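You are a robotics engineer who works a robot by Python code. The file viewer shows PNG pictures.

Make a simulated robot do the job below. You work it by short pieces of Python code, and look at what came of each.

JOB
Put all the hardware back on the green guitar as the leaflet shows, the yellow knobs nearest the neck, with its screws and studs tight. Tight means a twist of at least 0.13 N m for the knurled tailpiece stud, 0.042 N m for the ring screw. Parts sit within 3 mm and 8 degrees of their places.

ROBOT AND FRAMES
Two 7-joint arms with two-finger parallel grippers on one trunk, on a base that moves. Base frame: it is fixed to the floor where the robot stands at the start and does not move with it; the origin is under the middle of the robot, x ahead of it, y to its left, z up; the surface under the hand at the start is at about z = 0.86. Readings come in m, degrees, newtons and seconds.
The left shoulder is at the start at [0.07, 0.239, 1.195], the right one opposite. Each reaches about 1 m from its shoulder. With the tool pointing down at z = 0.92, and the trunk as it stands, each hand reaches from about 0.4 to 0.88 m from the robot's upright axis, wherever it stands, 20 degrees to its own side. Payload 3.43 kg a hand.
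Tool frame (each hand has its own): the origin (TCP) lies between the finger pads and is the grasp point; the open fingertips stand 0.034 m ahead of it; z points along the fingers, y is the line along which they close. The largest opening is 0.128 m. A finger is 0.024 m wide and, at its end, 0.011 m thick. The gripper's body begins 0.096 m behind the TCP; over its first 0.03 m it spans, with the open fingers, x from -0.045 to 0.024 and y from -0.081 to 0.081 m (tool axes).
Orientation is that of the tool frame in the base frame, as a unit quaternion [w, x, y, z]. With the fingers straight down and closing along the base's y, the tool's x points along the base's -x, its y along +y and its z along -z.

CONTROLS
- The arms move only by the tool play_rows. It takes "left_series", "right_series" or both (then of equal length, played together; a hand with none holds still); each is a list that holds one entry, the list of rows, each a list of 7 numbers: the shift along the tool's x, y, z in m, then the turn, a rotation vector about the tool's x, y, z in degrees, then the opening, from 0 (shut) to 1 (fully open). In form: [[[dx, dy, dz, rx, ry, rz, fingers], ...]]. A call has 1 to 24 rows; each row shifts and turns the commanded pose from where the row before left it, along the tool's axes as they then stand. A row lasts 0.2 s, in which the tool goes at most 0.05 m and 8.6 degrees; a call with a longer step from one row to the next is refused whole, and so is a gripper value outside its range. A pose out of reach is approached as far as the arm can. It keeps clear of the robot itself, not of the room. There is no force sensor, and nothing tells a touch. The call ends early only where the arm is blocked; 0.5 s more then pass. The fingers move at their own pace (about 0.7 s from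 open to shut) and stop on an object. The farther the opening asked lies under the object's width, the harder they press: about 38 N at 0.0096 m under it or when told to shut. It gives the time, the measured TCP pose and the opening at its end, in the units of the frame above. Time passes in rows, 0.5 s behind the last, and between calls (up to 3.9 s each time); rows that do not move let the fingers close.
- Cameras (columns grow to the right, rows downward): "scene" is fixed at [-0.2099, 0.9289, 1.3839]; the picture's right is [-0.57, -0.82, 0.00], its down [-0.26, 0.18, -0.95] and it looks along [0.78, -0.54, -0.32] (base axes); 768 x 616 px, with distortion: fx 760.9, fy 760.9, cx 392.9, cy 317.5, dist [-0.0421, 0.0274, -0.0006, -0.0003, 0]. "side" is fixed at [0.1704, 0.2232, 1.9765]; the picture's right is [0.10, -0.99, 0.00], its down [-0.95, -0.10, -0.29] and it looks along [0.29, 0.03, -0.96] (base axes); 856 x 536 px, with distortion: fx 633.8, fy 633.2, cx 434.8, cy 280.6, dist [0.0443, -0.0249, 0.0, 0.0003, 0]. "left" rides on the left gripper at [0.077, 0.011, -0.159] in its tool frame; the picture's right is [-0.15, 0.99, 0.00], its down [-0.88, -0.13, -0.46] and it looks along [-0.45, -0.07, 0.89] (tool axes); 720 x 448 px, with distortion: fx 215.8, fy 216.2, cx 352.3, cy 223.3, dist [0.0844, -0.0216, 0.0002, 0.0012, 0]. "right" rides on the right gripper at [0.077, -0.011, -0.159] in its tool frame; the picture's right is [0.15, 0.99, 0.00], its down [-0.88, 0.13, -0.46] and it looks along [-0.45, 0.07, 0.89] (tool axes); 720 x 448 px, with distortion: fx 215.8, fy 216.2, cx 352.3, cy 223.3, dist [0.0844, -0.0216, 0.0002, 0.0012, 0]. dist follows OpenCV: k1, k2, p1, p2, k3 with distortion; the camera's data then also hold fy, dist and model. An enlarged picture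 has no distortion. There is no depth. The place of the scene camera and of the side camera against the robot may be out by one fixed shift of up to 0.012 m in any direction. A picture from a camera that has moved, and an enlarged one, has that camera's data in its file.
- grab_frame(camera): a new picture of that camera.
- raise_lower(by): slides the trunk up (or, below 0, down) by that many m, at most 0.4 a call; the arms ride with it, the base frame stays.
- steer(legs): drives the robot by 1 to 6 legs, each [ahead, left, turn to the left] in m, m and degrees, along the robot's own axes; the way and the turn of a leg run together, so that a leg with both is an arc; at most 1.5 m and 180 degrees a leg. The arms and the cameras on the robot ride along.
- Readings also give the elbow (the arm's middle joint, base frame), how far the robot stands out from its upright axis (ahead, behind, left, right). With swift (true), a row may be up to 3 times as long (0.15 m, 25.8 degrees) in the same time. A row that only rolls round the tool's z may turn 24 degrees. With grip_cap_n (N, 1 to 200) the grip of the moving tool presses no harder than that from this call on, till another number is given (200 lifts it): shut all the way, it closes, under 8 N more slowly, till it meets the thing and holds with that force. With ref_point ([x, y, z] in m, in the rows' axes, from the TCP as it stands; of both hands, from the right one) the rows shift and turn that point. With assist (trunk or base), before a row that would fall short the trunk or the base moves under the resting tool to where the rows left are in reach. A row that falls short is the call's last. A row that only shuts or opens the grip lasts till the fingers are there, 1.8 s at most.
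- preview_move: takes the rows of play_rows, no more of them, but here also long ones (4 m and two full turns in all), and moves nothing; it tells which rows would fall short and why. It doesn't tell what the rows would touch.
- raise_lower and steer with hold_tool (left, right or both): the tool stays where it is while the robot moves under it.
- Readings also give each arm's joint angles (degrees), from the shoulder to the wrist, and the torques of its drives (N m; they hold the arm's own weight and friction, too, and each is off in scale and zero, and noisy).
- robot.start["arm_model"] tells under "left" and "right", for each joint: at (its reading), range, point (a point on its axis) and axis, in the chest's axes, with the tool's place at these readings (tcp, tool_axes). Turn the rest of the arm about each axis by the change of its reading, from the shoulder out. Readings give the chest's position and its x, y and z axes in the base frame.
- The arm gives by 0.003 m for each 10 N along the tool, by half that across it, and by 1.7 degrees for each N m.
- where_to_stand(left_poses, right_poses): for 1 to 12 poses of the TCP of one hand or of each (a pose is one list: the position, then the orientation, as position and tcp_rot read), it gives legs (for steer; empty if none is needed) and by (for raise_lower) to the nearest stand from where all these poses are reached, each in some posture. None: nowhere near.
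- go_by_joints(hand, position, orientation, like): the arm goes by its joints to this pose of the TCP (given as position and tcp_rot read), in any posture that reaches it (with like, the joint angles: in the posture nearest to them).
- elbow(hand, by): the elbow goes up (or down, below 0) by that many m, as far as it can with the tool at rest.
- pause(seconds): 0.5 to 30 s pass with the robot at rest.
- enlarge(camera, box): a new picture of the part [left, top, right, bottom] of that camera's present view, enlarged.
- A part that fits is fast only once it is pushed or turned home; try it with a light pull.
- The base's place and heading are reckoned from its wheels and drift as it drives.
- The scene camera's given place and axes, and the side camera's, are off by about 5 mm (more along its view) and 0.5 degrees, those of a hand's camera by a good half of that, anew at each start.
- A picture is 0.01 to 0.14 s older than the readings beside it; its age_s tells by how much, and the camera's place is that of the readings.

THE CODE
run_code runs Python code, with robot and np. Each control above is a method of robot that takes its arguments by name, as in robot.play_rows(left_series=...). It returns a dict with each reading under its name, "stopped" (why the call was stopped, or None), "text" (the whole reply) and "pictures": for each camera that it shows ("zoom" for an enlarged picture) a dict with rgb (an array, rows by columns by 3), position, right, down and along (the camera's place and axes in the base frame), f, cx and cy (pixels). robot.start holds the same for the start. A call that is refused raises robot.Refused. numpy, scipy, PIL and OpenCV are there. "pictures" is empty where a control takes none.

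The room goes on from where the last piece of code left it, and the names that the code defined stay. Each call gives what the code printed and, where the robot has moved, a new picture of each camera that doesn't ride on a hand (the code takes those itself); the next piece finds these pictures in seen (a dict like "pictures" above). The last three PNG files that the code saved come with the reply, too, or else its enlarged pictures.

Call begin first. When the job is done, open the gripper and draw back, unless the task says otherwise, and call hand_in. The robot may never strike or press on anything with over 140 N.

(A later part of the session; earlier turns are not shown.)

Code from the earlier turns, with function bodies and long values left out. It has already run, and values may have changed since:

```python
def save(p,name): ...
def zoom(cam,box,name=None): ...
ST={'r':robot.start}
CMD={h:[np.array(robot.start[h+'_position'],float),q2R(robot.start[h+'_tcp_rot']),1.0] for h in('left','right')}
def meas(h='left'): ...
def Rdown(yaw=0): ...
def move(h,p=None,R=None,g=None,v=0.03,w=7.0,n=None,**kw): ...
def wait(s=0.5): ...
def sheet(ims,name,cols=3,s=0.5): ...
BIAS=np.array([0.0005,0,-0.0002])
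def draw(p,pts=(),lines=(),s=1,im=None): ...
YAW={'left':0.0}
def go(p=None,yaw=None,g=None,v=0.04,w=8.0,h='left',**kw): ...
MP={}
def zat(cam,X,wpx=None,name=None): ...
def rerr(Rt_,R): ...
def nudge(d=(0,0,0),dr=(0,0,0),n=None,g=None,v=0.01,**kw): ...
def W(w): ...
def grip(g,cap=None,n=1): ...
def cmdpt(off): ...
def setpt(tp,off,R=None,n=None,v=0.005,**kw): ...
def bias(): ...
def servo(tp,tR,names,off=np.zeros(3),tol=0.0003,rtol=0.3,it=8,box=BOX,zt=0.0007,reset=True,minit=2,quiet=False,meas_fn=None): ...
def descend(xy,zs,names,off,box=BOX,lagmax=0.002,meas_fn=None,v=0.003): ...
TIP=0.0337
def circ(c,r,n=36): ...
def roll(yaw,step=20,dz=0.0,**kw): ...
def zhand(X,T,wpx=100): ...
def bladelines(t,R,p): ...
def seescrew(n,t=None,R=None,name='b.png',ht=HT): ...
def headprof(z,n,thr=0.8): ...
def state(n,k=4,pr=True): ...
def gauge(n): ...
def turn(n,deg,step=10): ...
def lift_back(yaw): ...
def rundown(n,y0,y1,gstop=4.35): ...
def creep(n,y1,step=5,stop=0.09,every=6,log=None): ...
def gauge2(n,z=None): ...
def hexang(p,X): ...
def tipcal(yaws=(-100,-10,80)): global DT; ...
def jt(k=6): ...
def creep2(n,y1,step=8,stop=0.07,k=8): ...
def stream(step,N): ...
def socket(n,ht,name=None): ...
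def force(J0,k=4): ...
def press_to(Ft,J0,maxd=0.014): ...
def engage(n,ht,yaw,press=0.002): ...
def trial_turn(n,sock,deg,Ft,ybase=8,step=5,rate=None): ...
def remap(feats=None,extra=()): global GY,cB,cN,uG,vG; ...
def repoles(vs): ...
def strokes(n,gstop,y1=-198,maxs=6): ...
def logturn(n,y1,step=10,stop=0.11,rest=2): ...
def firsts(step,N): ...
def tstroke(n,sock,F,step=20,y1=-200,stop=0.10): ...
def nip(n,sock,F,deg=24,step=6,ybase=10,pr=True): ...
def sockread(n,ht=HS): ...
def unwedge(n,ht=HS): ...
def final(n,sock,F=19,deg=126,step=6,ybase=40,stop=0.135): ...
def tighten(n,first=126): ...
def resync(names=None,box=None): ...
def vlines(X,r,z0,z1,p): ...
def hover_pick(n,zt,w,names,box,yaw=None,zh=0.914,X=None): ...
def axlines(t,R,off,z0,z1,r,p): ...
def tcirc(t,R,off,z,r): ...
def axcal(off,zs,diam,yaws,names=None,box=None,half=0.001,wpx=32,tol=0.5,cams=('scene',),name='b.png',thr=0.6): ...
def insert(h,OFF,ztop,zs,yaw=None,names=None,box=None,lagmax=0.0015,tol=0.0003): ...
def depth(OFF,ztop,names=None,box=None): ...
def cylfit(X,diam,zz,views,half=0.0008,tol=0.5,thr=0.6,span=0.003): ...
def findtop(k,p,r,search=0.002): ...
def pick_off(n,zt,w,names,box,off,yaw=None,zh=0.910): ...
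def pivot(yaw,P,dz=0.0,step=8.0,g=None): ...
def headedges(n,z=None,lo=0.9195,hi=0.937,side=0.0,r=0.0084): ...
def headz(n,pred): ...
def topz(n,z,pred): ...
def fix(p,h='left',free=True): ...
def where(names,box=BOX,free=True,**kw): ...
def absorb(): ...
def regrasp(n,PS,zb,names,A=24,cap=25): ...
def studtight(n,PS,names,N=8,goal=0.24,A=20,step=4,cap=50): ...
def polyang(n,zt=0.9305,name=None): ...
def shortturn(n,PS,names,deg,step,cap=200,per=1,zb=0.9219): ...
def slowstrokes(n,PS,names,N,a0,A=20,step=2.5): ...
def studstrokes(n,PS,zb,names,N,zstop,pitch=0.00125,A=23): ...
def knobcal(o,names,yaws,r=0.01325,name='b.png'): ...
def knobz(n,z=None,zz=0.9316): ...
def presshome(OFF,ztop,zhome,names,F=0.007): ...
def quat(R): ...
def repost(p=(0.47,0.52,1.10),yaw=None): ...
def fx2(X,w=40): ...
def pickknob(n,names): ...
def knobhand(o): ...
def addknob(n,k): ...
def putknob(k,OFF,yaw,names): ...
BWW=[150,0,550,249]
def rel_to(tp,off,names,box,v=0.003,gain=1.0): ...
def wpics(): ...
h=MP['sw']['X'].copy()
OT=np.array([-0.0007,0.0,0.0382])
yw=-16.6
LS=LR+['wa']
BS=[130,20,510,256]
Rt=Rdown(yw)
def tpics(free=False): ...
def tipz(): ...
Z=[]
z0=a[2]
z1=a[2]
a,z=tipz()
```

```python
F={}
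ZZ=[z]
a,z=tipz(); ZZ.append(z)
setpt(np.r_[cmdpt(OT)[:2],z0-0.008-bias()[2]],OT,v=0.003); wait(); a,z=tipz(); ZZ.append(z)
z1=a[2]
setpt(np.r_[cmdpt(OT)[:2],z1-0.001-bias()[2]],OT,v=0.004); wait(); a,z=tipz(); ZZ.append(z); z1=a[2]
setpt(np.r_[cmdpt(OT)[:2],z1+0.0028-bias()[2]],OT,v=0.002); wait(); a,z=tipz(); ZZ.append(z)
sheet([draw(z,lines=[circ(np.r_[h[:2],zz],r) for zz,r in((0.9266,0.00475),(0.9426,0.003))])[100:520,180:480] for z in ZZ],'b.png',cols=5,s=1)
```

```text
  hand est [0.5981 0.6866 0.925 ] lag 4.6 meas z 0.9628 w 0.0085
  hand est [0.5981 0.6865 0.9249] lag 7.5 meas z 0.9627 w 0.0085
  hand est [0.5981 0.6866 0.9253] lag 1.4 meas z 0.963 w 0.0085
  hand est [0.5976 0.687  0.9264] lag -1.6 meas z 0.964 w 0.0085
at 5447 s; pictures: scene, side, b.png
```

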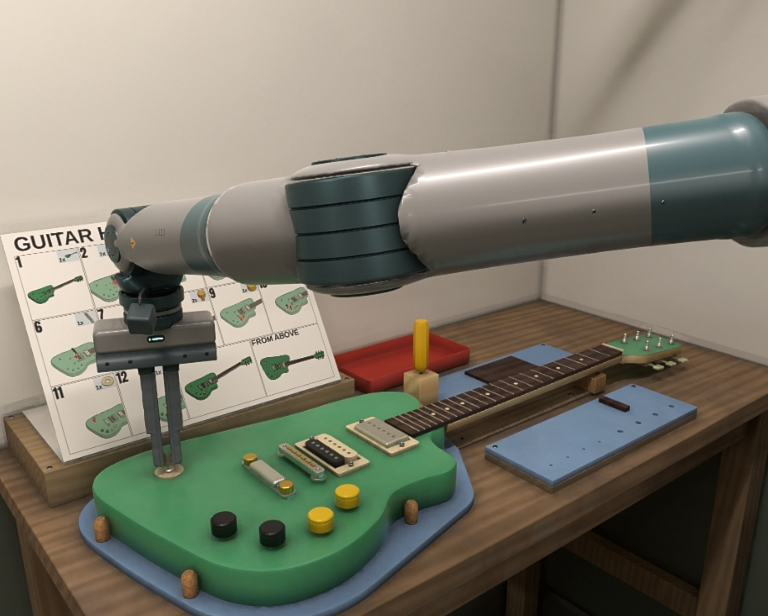

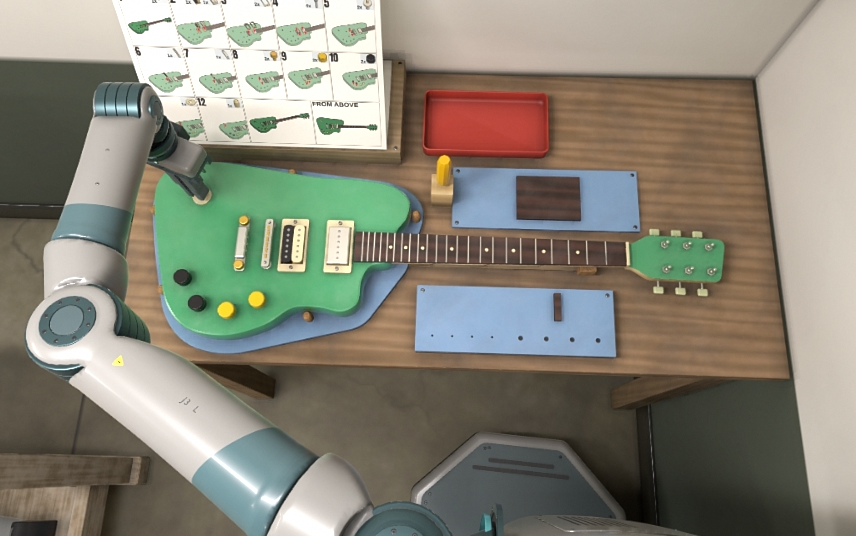

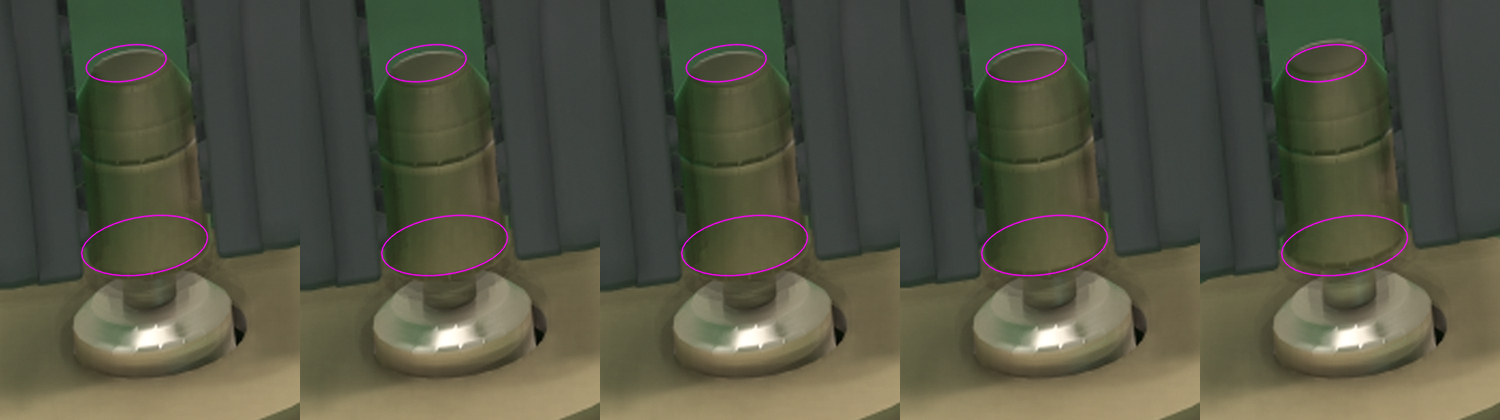

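```python
ZZ=[z]
for k in range(3):
    nudge([0,0,0.0008],v=0.001); wait(); a,z=tipz(); ZZ.append(z); print(ST['r']['left_joint torques'] if 'left_joint torques' in ST['r'] else [k for k in ST['r'] if 'torq' in k])
    if a[2]>0.9285: break
sheet([draw(z,lines=[circ(np.r_[h[:2],zz],r) for zz,r in((0.9266,0.00475),(0.9426,0.003))])[60:520,180:480] for z in ZZ],'b.png',cols=5,s=1)
```

```text
hand est [0.5977 0.6864 0.9293] lag 0.4 meas z 0.968 w 0.0085
[14.88, 3.66, 8.15, -0.31, 0.27, -0.02, -0.22]
at 5448 s; pictures: scene, side, b.png
```

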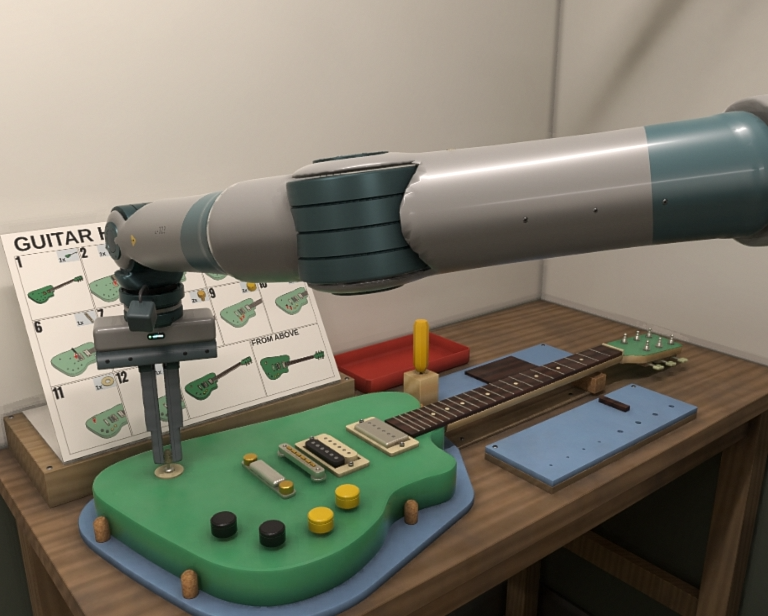

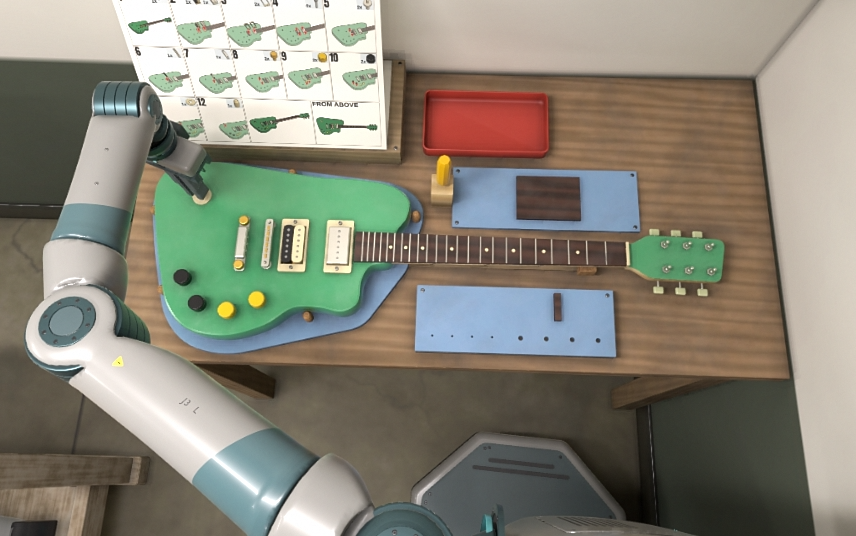

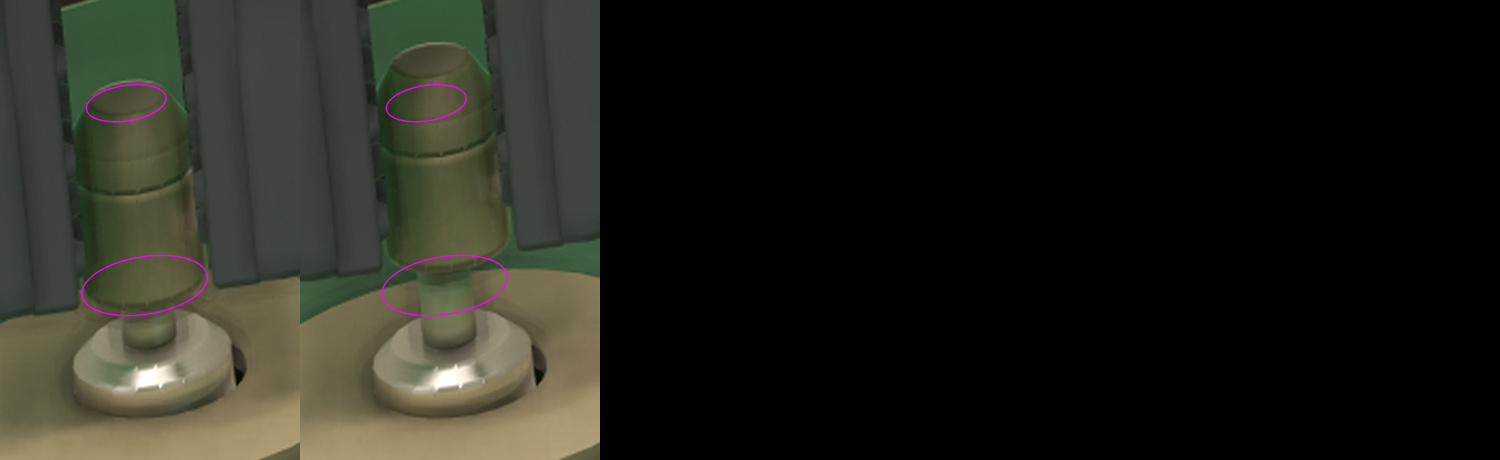

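```python
def tz():
    t,R=where(LS,BS,free=False); a=t+R@OT; c=cmdpt(OT)+bias()
    print('  cmd %.4f est %.4f meas %.4f lag %.1f'%(c[2],a[2],meas('left')[0][2]-0.0378,(a-c)[2]*1e3),'xy',((a-h)[:2]*1e3).round(2),'tq',ST['r']['left_joint torques'][:4]); return a
nudge([0,0.0003,0],v=0.002); wait(); tz()
for k in range(9):
    nudge([0,0,-0.0007],v=0.001); wait(); tz()
for k in range(3):
    nudge([0,0,-0.003],v=0.002); wait(); a=tz()
z=zat('scene',h-[0,0,0.002],wpx=48); ZZ=[z]
setpt(np.r_[cmdpt(OT)[:2],0.9245-bias()[2]],OT,v=0.004); wait(); tz()
ZZ.append(zat('scene',h-[0,0,0.002],wpx=48))
sheet([draw(z,lines=[circ(np.r_[h[:2],zz],r) for zz,r in((0.9266,0.00475),(0.9426,0.003))])[60:520,180:480] for z in ZZ],'b.png',cols=5,s=1)
```

```text
cmd 0.9289 est 0.9283 meas 0.9298 lag -0.6 xy [-0.28 -0.19] tq [14.97, 3.82, 7.81, -0.02]
  cmd 0.9282 est 0.9282 meas 0.9298 lag 0.0 xy [-0.27 -0.22] tq [15.44, 4.11, 7.8, -0.07]
  cmd 0.9275 est 0.9279 meas 0.9284 lag 0.4 xy [-0.81 -0.16] tq [15.41, 5.26, 7.48, -0.21]
  cmd 0.9268 est 0.9268 meas 0.9275 lag 0.0 xy [-0.6  -0.03] tq [14.96, 5.07, 8.03, 0.05]
  cmd 0.9261 est 0.9267 meas 0.9274 lag 0.7 xy [-0.65  0.  ] tq [15.55, 4.94, 7.38, -0.42]
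  cmd 0.9254 est 0.9256 meas 0.9262 lag 0.3 xy [-0.27 -0.04] tq [15.22, 4.66, 8.15, -0.17]
  cmd 0.9247 est 0.9256 meas 0.9263 lag 0.9 xy [-0.21 -0.37] tq [14.72, 3.81, 7.45, -0.29]
  cmd 0.9240 est 0.9256 meas 0.9263 lag 1.6 xy [-0.22 -0.39] tq [15.11, 4.44, 7.42, 0.42]
  cmd 0.9233 est 0.9254 meas 0.9260 lag 2.1 xy [-0.56 -0.57] tq [13.43, 3.81, 6.51, 0.39]
  cmd 0.9226 est 0.9254 meas 0.9259 lag 2.8 xy [-0.32 -0.37] tq [13.71, 3.29, 6.28, 0.08]
  cmd 0.9196 est 0.9248 meas 0.9258 lag 5.2 xy [ 0.04 -0.97] tq [11.25, 2.36, 4.88, 0.35]
  cmd 0.9166 est 0.9247 meas 0.9259 lag 8.1 xy [ 0.36 -0.83] tq [8.78, 2.14, 3.84, -0.06]
  cmd 0.9136 est 0.9243 meas 0.9256 lag 10.7 xy [ 0.22 -0.87] tq [6.29, 1.19, 2.65, 0.0]
  cmd 0.9245 est 0.9252 meas 0.9251 lag 0.7 xy [-0.44 -0.73] tq [13.43, 5.06, 7.3, 0.16]
at 5462 s; pictures: scene, side, b.png
```

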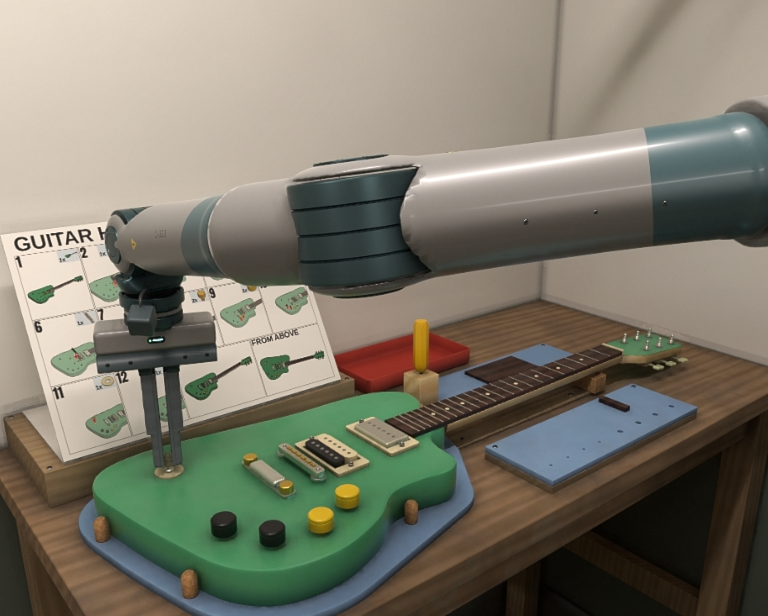

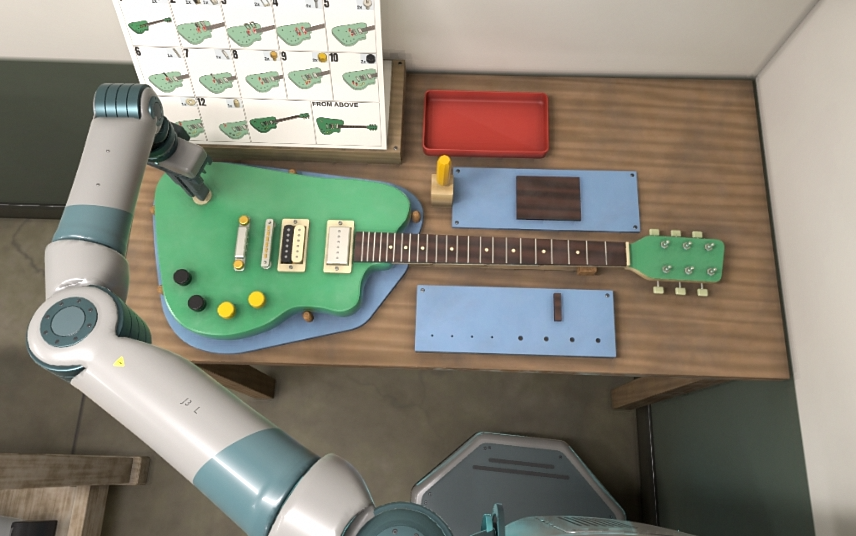

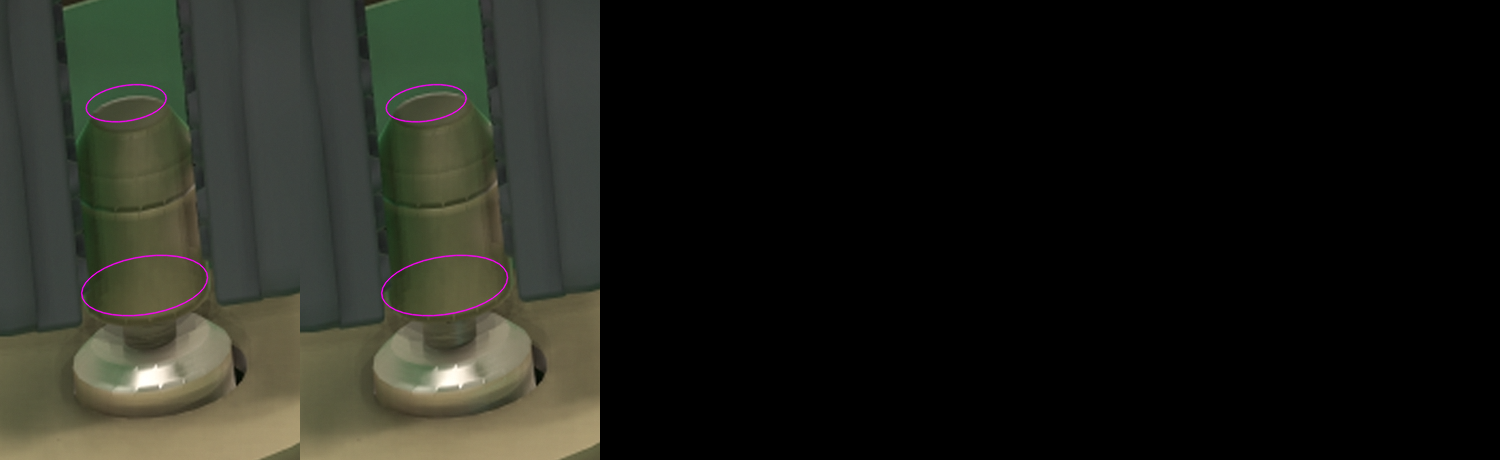

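```python
ZZ=[]
for k in range(10):
    nudge([0,0,0.0006],v=0.001); wait(); a=tz()
    if k%2: ZZ.append(zat('scene',h-[0,0,0.002],wpx=48))
    if a[2]>0.9275: break
sheet([draw(z,lines=[circ(np.r_[h[:2],zz],r) for zz,r in((0.9266,0.00475),(0.9426,0.003))])[60:520,180:480] for z in ZZ],'b.png',cols=5,s=1)
```

```text
cmd 0.9251 est 0.9253 meas 0.9253 lag 0.2 xy [-0.69 -0.53] tq [15.21, 4.21, 7.04, 0.77]
  cmd 0.9257 est 0.9254 meas 0.9258 lag -0.3 xy [-0.68 -0.19] tq [14.76, 5.29, 7.17, -0.3]
  cmd 0.9263 est 0.9258 meas 0.9262 lag -0.5 xy [-0.7  -0.51] tq [15.31, 4.58, 7.92, 0.34]
  cmd 0.9269 est 0.9264 meas 0.9274 lag -0.5 xy [-0.31 -0.07] tq [15.79, 4.58, 7.93, 0.56]
  cmd 0.9275 est 0.9266 meas 0.9277 lag -0.9 xy [-0.39  0.28] tq [15.99, 5.27, 7.68, -0.51]
  cmd 0.9281 est 0.9283 meas 0.9288 lag 0.2 xy [-0.15  0.04] tq [15.76, 4.35, 7.82, 0.04]
at 5467 s; pictures: scene, side, b.png
```

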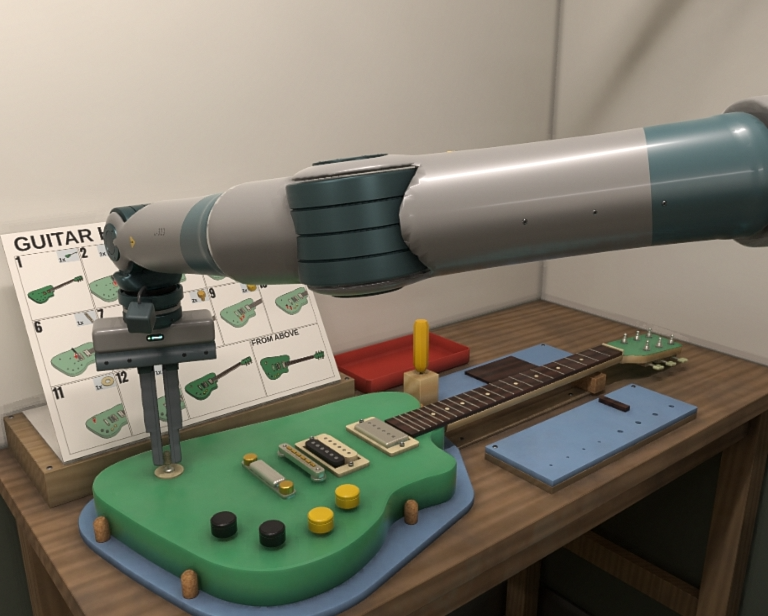

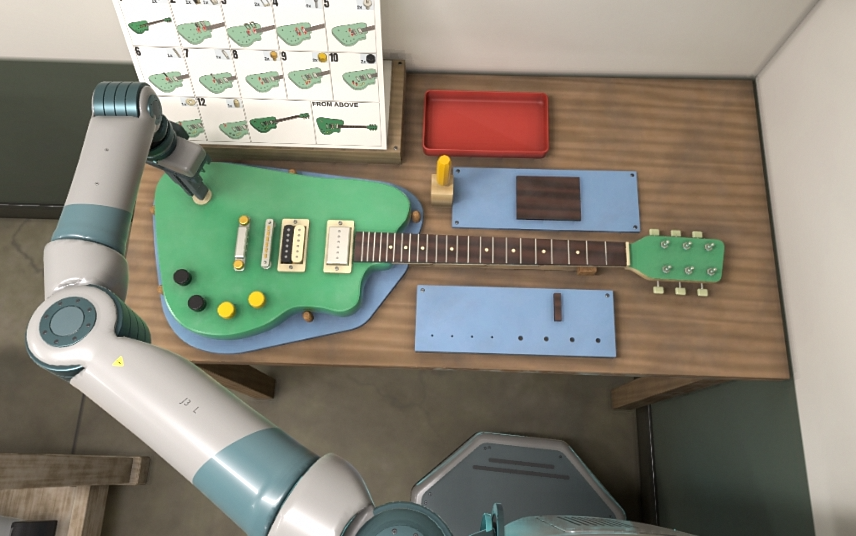

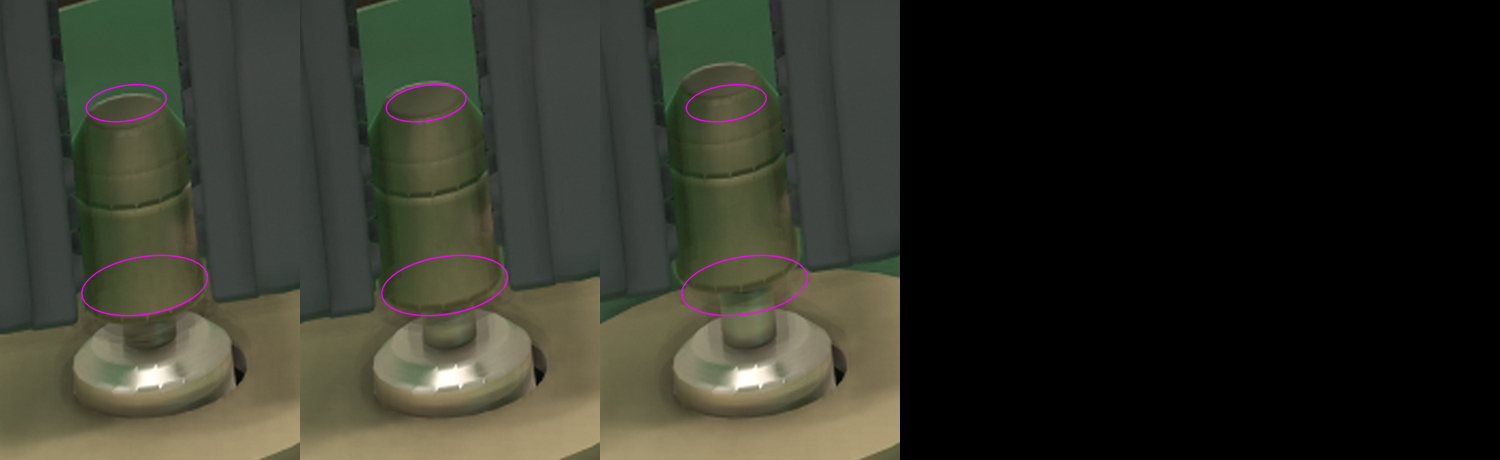

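```python
setpt(np.r_[cmdpt(OT)[:2],0.9245-bias()[2]],OT,v=0.003); wait(); tz()
ims=[zoom('side',b) for b in ([190,85,280,141],[235,45,325,101],[275,45,365,101],[235,0,325,56])]
sheet(ims,'a.png',cols=2,s=0.9)
ims=[zoom('scene',b) for b in ([190,225,260,281],[235,215,305,271],[215,275,285,331],[255,265,325,321])]
sheet(ims,'b.png',cols=2,s=0.9)
```

```text
cmd 0.9245 est 0.9258 meas 0.9261 lag 1.3 xy [0.22 0.15] tq [15.28, 4.38, 7.52, -0.32]
at 5468 s; pictures: scene, side, a.png, b.png
```

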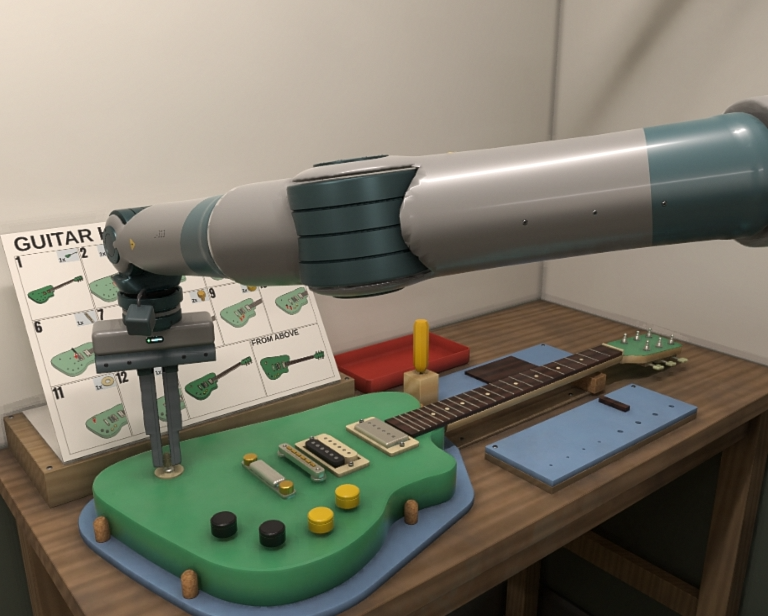

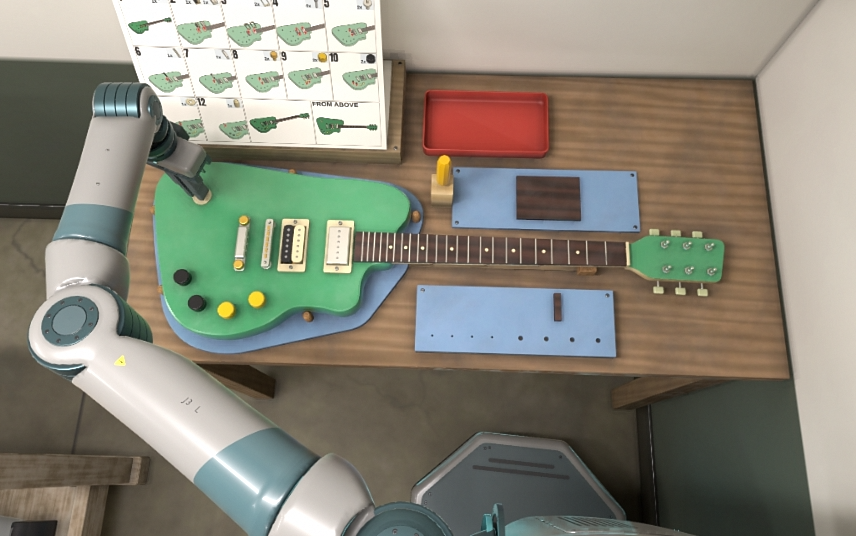

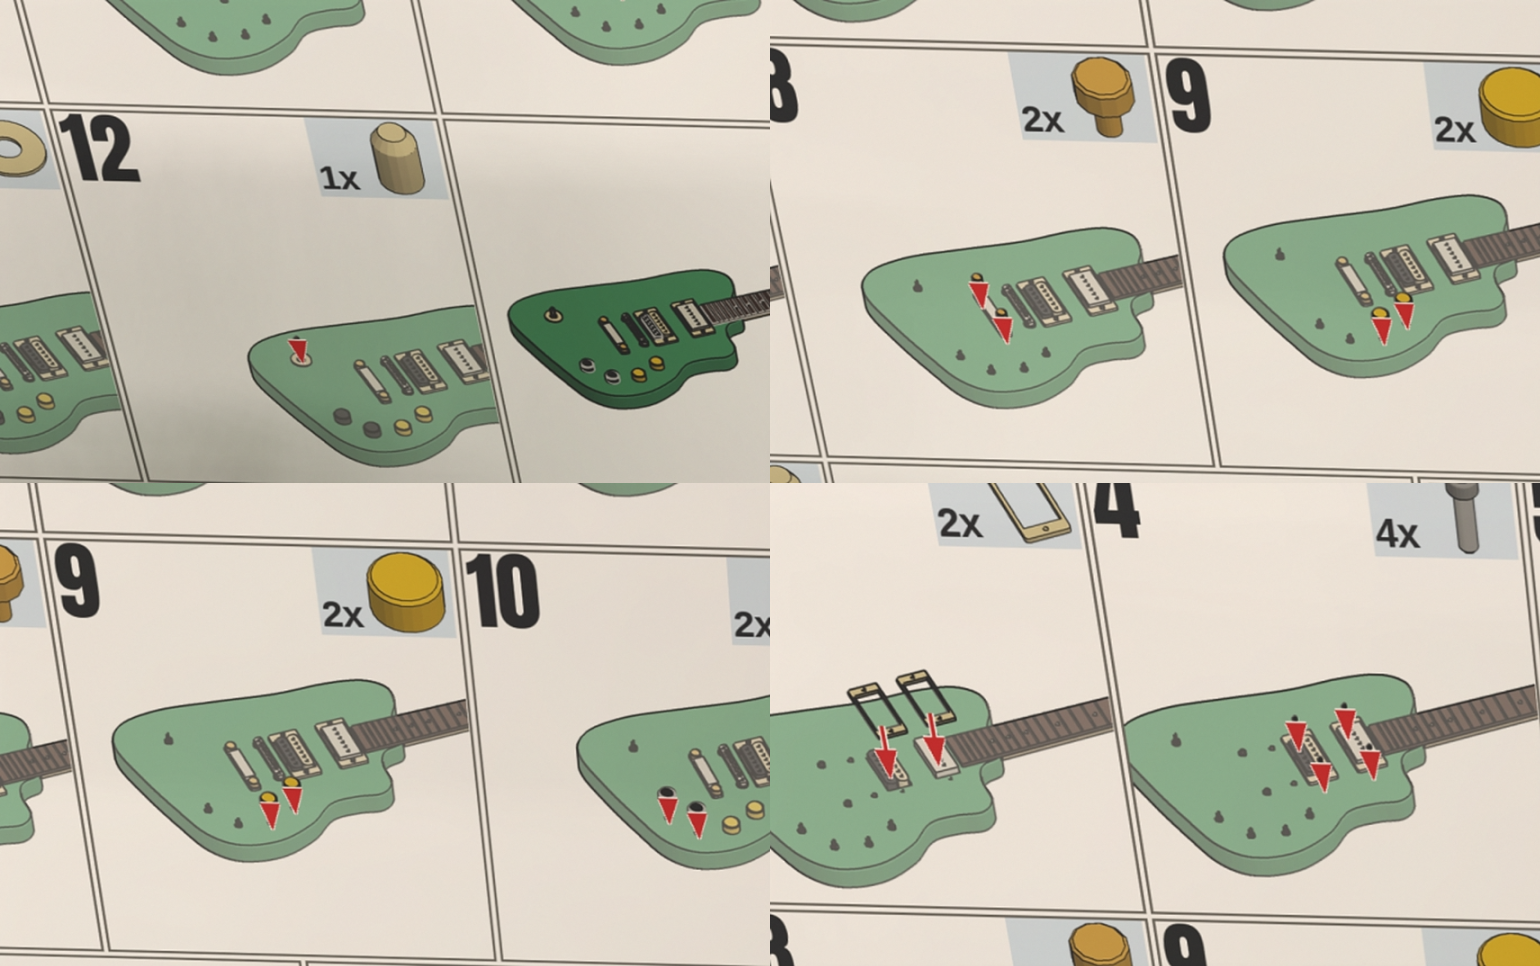

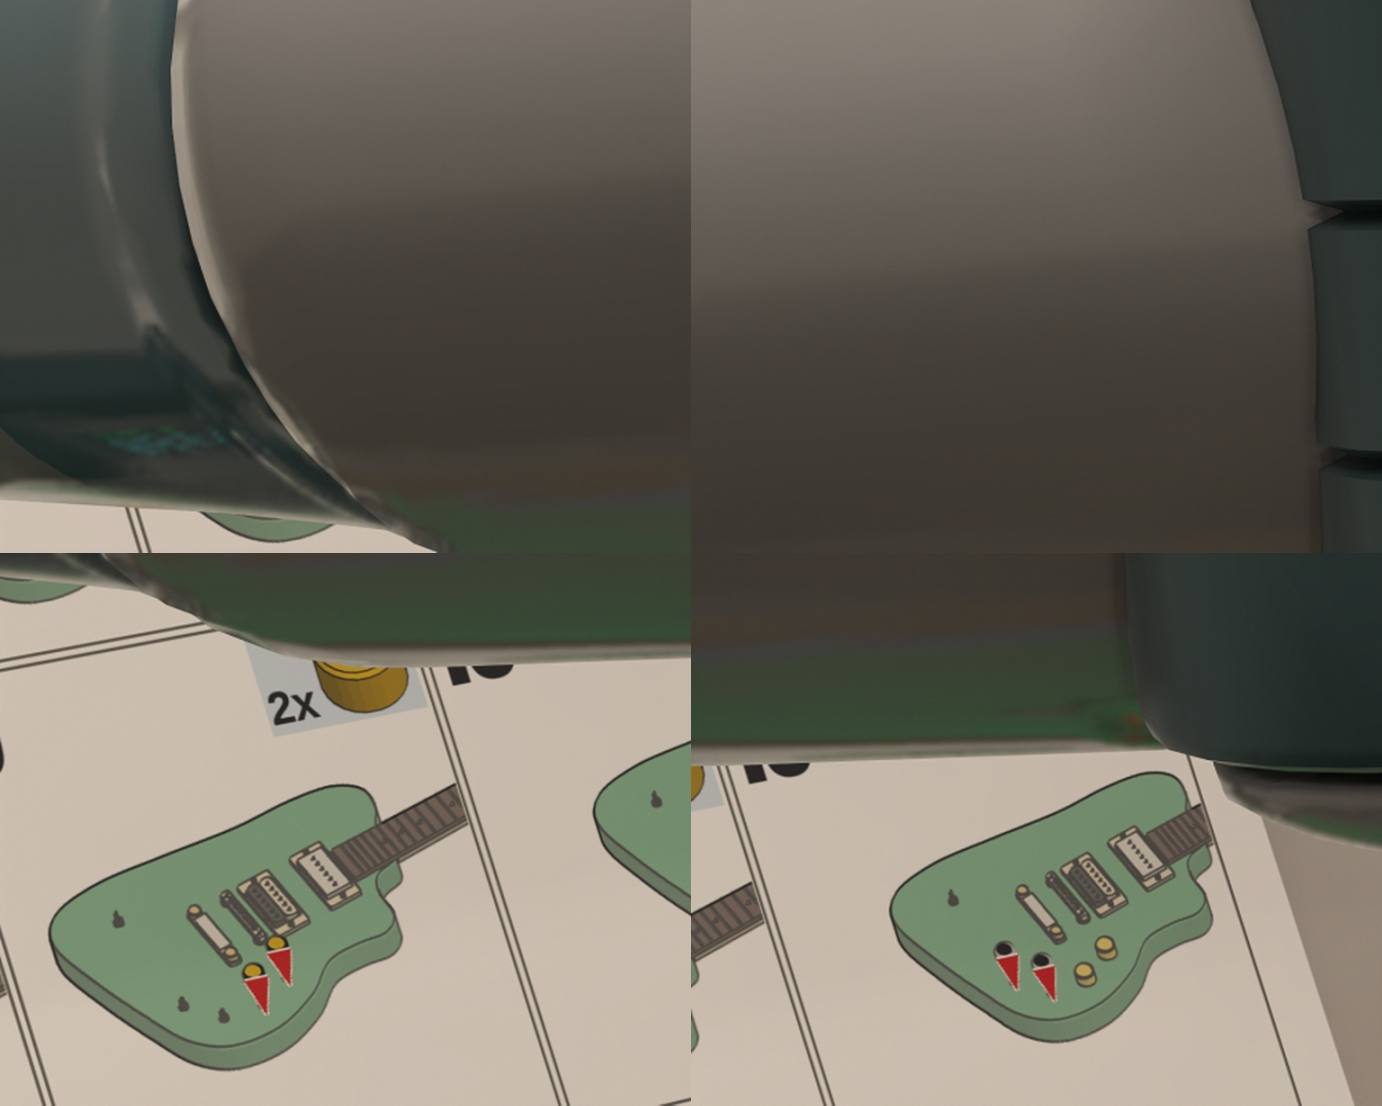

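```python
ZZ=[zat('scene',h-[0,0,0.002],wpx=48)]
c0=cmdpt(OT).copy()
for k in range(6):
    nudge([0,0,-0.003],v=0.002); wait(); a=tz()
    e=(h-a)[:2]; 
    if np.linalg.norm(e)>0.0005: nudge(np.r_[np.clip(e*0.6,-0.0005,0.0005),0],v=0.002); wait()
    if k in(2,5): ZZ.append(zat('scene',h-[0,0,0.002],wpx=48))
setpt(c0,OT,v=0.004); wait(); tz(); ZZ.append(zat('scene',h-[0,0,0.002],wpx=48))
for k in range(8):
    nudge([0,0,0.0007],v=0.001); wait(); a=tz()
    if a[2]>0.9272: break
ZZ.append(zat('scene',h-[0,0,0.002],wpx=48))
sheet([draw(z,lines=[circ(np.r_[h[:2],zz],r) for zz,r in((0.9266,0.00475),(0.9426,0.003))])[60:520,180:480] for z in ZZ],'b.png',cols=5,s=1)
```

```text
cmd 0.9215 est 0.9252 meas 0.9257 lag 3.7 xy [ 0.26 -0.21] tq [12.95, 3.32, 6.02, 0.3]
  cmd 0.9185 est 0.9255 meas 0.9255 lag 7.0 xy [ 0.51 -0.03] tq [10.75, 2.02, 4.6, 0.81]
  cmd 0.9155 est 0.9249 meas 0.9253 lag 9.4 xy [ 0.56 -0.5 ] tq [8.37, 2.12, 3.88, -0.25]
  cmd 0.9125 est 0.9241 meas 0.9249 lag 11.6 xy [ 0.73 -1.07] tq [6.08, 0.75, 2.58, 0.59]
  cmd 0.9095 est 0.9238 meas 0.9243 lag 14.3 xy [ 0.43 -0.55] tq [3.51, 2.21, 0.79, 0.01]
  cmd 0.9065 est 0.9221 meas 0.9218 lag 15.6 xy [ 1.04 -0.25] tq [3.35, 1.46, 1.33, 0.06]
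  cmd 0.9245 est 0.9251 meas 0.9250 lag 0.6 xy [-0.16 -0.39] tq [15.66, 5.22, 7.71, 0.42]
  cmd 0.9252 est 0.9253 meas 0.9251 lag 0.1 xy [-0.1  -0.02] tq [16.11, 5.58, 7.86, -0.65]
  cmd 0.9259 est 0.9253 meas 0.9256 lag -0.6 xy [-0.27 -0.36] tq [15.34, 6.23, 7.34, -0.47]
  cmd 0.9266 est 0.9270 meas 0.9281 lag 0.4 xy [-0.37  0.2 ] tq [15.88, 6.34, 7.26, -1.39]
  cmd 0.9273 est 0.9273 meas 0.9283 lag -0.0 xy [-0.35  0.33] tq [15.47, 5.97, 7.57, -0.78]
at 5486 s; pictures: scene, side, b.png
```

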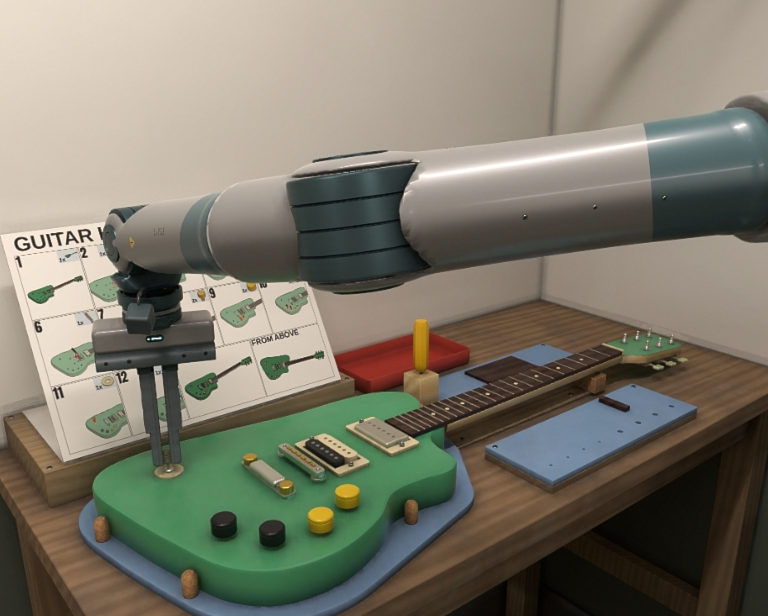

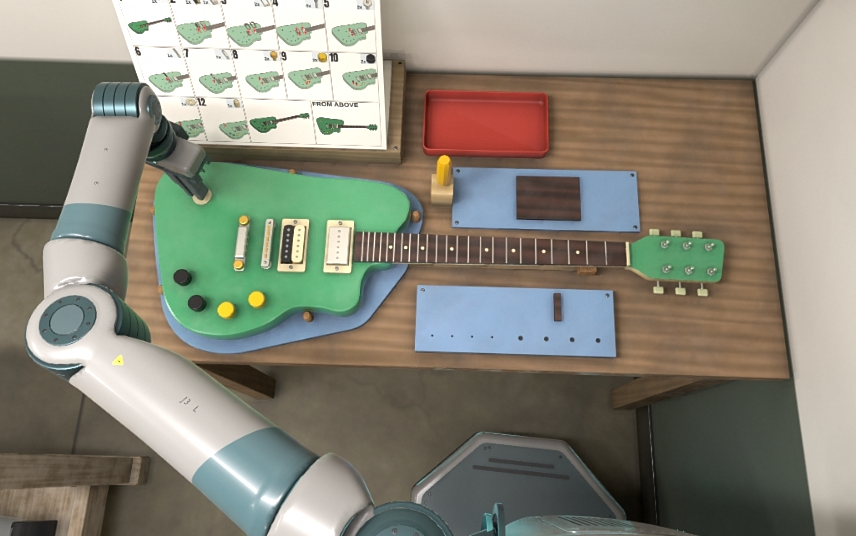

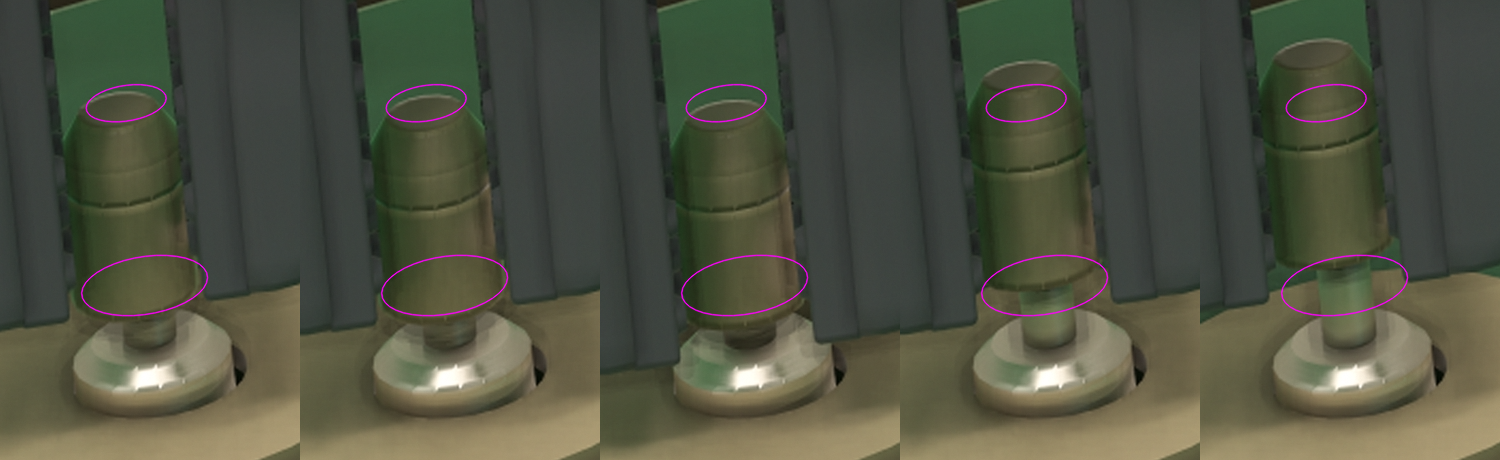

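```python
t,R=where(LS,BS,free=False)
q=zhand(t+R@[0,0,0.03],(t,R),wpx=44)
OT=np.array([-0.0007,0,0.0355])
L=[tcirc(t,R,OT,OT[2],0.00475),tcirc(t,R,OT,OT[2]-0.01,0.00475),tcirc(t,R,OT,OT[2]-0.016,0.003)]
z=zat('scene',h-[0,0,0.002],wpx=48)
sheet([draw(q,lines=L),draw(z,lines=L)],'c.png',cols=2,s=1)
print(t+R@OT)
```

```text
[0.5976 0.6878 0.93  ]
at 5486 s; pictures: c.png
```

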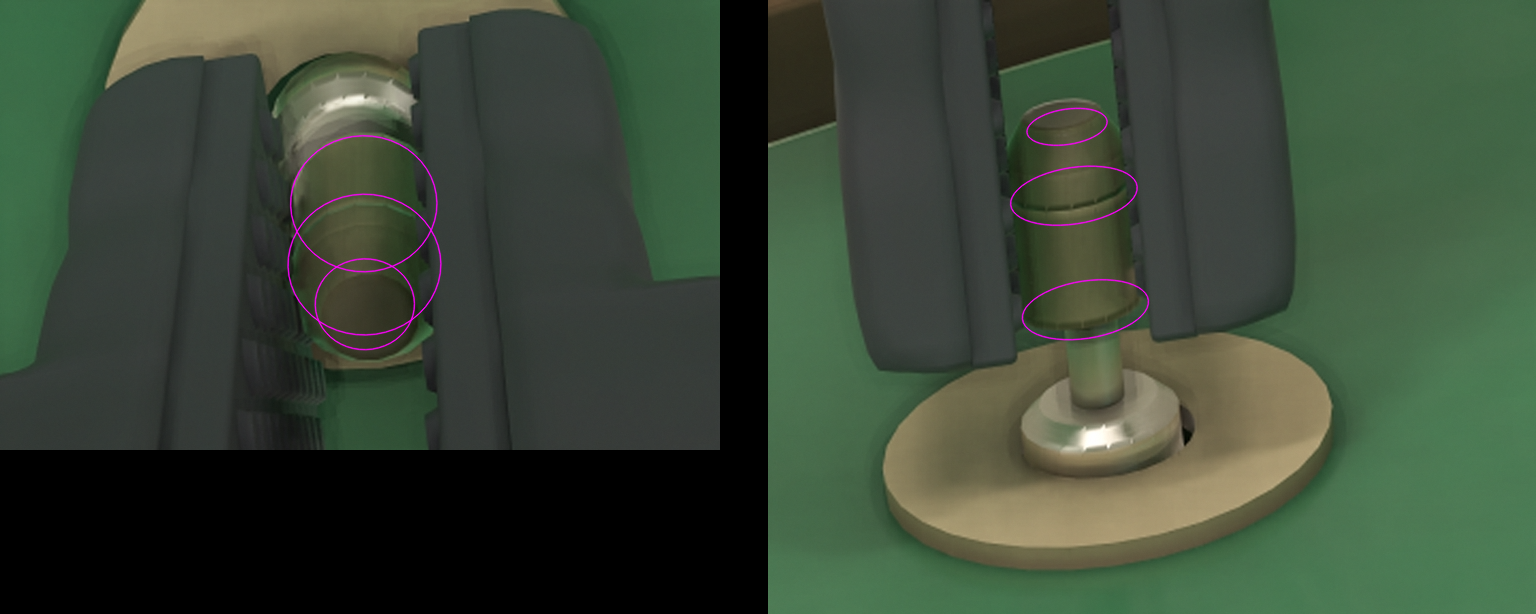

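```python
nudge([0.0002,-0.0002,-0.0045],v=0.002); wait(); tz()
print(grip(W(0.022))); wait()
ZZ=[zat('scene',h-[0,0,0.002],wpx=48)]
nudge([0,0,0.03],v=0.01); wait(); resync(); move('left',R=Rdown(YAW['left'])); wait()
ZZ.append(zat('scene',h-[0,0,0.002],wpx=48))
t,R=where(LS,BS,verbose=True); q=zhand(h,(t,R),wpx=60)
L=[circ(np.r_[h[:2],zz],r) for zz,r in((0.9266,0.00475),(0.9426,0.003))]
sheet([draw(z,lines=L)[60:520,180:480] for z in ZZ]+[draw(q,lines=L+[circ(MP['wa']['X'],0.017)])[:,210:510]],'b.png',cols=3,s=1.3)
```

```text
cmd 0.9255 est 0.9253 meas 0.9242 lag -0.2 xy [-0.27 -0.59] tq [14.08, 5.94, 7.36, -0.58]
0.0225
resync [ 0.9  1.4 -0.7] [-0.27 -0.13  0.01]
0  Zc0:[ 0.3 -0.2]q0.76 Zc3:[ 0.3 -0.1]q0.82 Zc5:[0.3 0. ]q0.81 Zb0:[ 0.3 -0.2]q0.89 Zb3:[ 0.3 -0.2]q1.00 Zb5:[ 0.3 -0.2]q0.96 Zc2:[ 0.3 -0.3]q0.78 Zb2:[ 0.3 -0.2]q0.82 bh1:[0.2 0.1]q0.88 bh2:[0.3 0.3]q0.89 wa:[-0.1  0.1]q0.86
at 5496 s; pictures: scene, side, b.png
```

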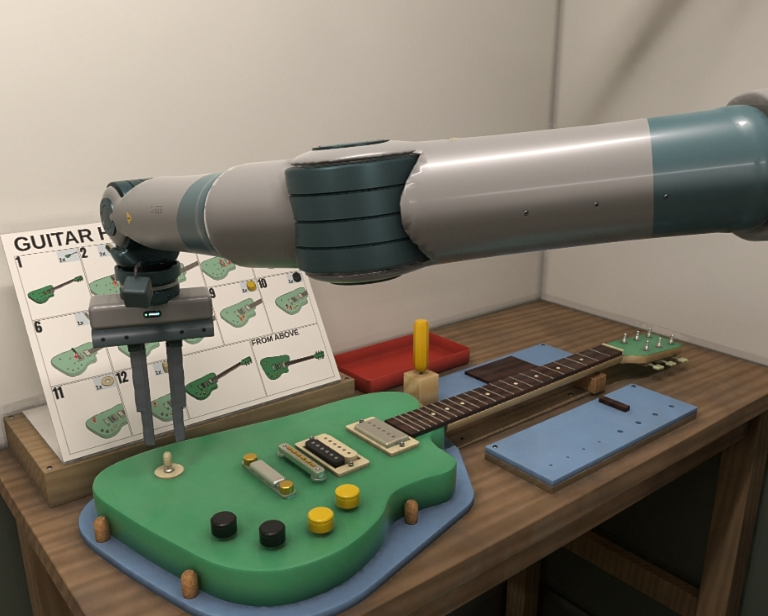

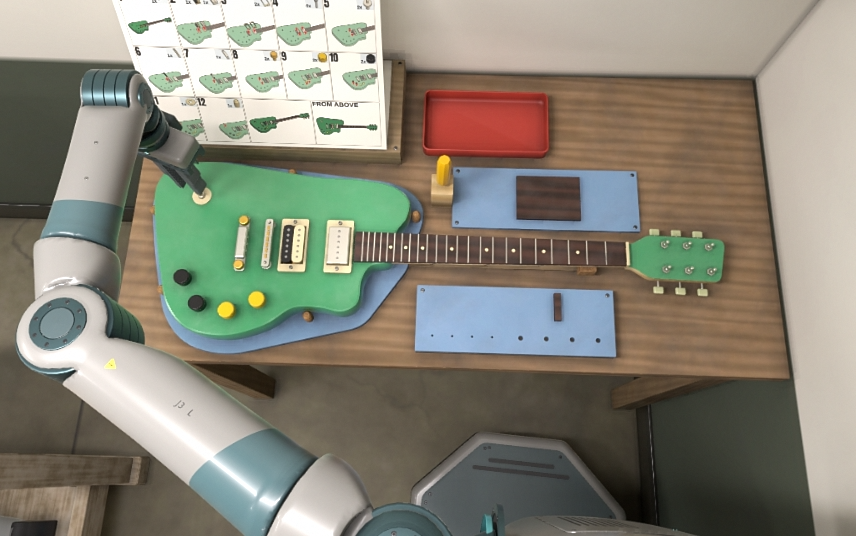

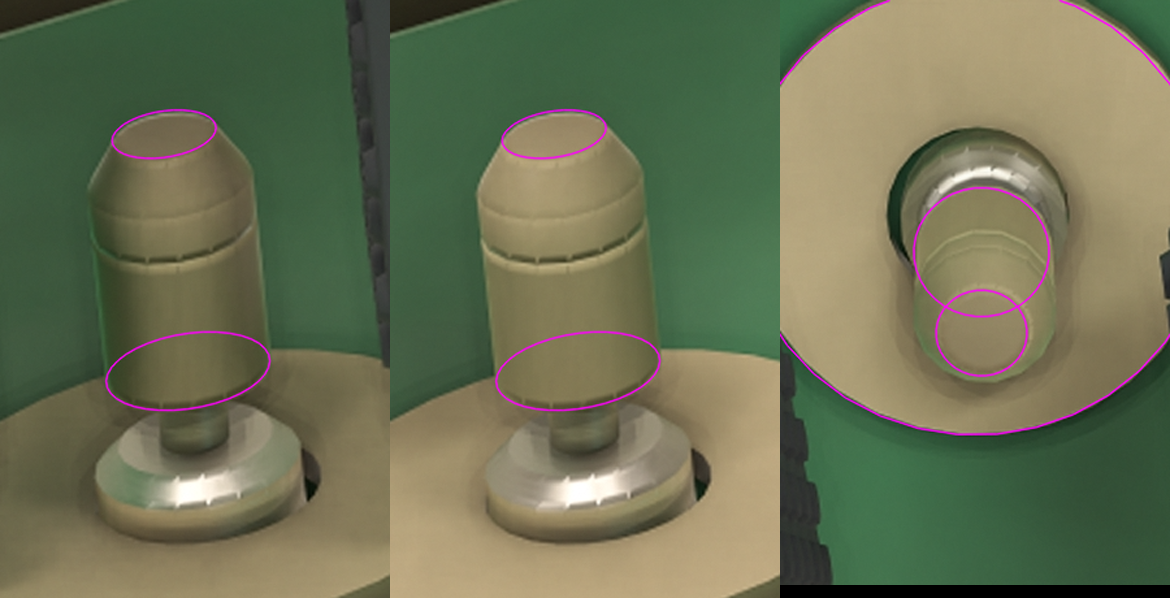

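```python
OT=np.array([0,0,TIP+0.003])
go(None,100.0,g=W(0.022)); wait()
def loc(free=True):
    try: return where(LS,BWW,free=free)
    except Exception as e:
        print('nofix',e); t,R=meas('left'); return t-BIAS,R
setpt([h[0],h[1],0.945],OT,Rdown(100),v=0.01); wait()
servo([h[0],h[1],0.943],Rdown(100),LS,OT,box=BWW,minit=3,it=4,tol=0.0004,quiet=True)
t,R=servo([h[0],h[1],0.9266],Rdown(100),LS,OT,box=BWW,minit=2,it=6,tol=0.0005,quiet=True,reset=False)
ZZ=[]
for s in range(3):
    print(grip(0,25))
    nudge([0,0,-0.003],v=0.003); wait(); z_a=meas('left')[0][2]
    log=[]
    for y_ in (60,20,-16.6):
        roll(y_,step=10); wait(); p_,R_=meas('left'); log.append((round(p_[2],4),round(float(rerr(R_,CMD['left'][1])[2]),1),ST['r']['left_joint torques'][6]))
    print(s,z_a,log); ZZ.append(zat('scene',h-[0,0,0.002],wpx=48))
    if s==2: break
    nudge([0,0,0.003],v=0.003); wait(); grip(W(0.022)); roll(100); wait(); t,R=loc(); print((t+R@OT-h)*1e3)
t,R=where(LS,BS,free=False); print(t+R@OT)
sheet([draw(z,lines=L)[60:520,180:480] for z in ZZ],'b.png',cols=3,s=1.2)
```

```text
servo 1 e [-0.18 -0.01 -0.25] rot [ 0.18  0.12 -0.12] b [-0.27 -0.43  1.28] 4 0.36
  servo 3 e [-0.02  0.24  0.64] rot [-0.06  0.35  0.4 ] b [-0.55 -0.7   0.45] 4 0.6
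  servo 2 e [0.35 0.07 0.45] rot [-0.12 -0.08 -0.02] b [-1.01 -0.7   0.49] 2 0.33
0.0082
0 0.9624 [(np.float64(0.9624), 0.0, -0.23), (np.float64(0.9623), -0.0, -0.22), (np.float64(0.9623), 0.1, -0.22)]
[ -0.1183  -0.3772 -10.2855]
0.0087
1 0.963 [(np.float64(0.963), -0.1, -0.21), (np.float64(0.963), 0.4, -0.15), (np.float64(0.963), -0.0, -0.2)]
[ -0.1807  -0.4726 -10.6617]
0.0086
2 0.9625 [(np.float64(0.9623), -0.1, -0.2), (np.float64(0.9616), 0.2, -0.22), (np.float64(0.9614), 0.1, -0.25)]
[0.598  0.6866 0.9244]
at 5544 s; pictures: scene, side, b.png
```

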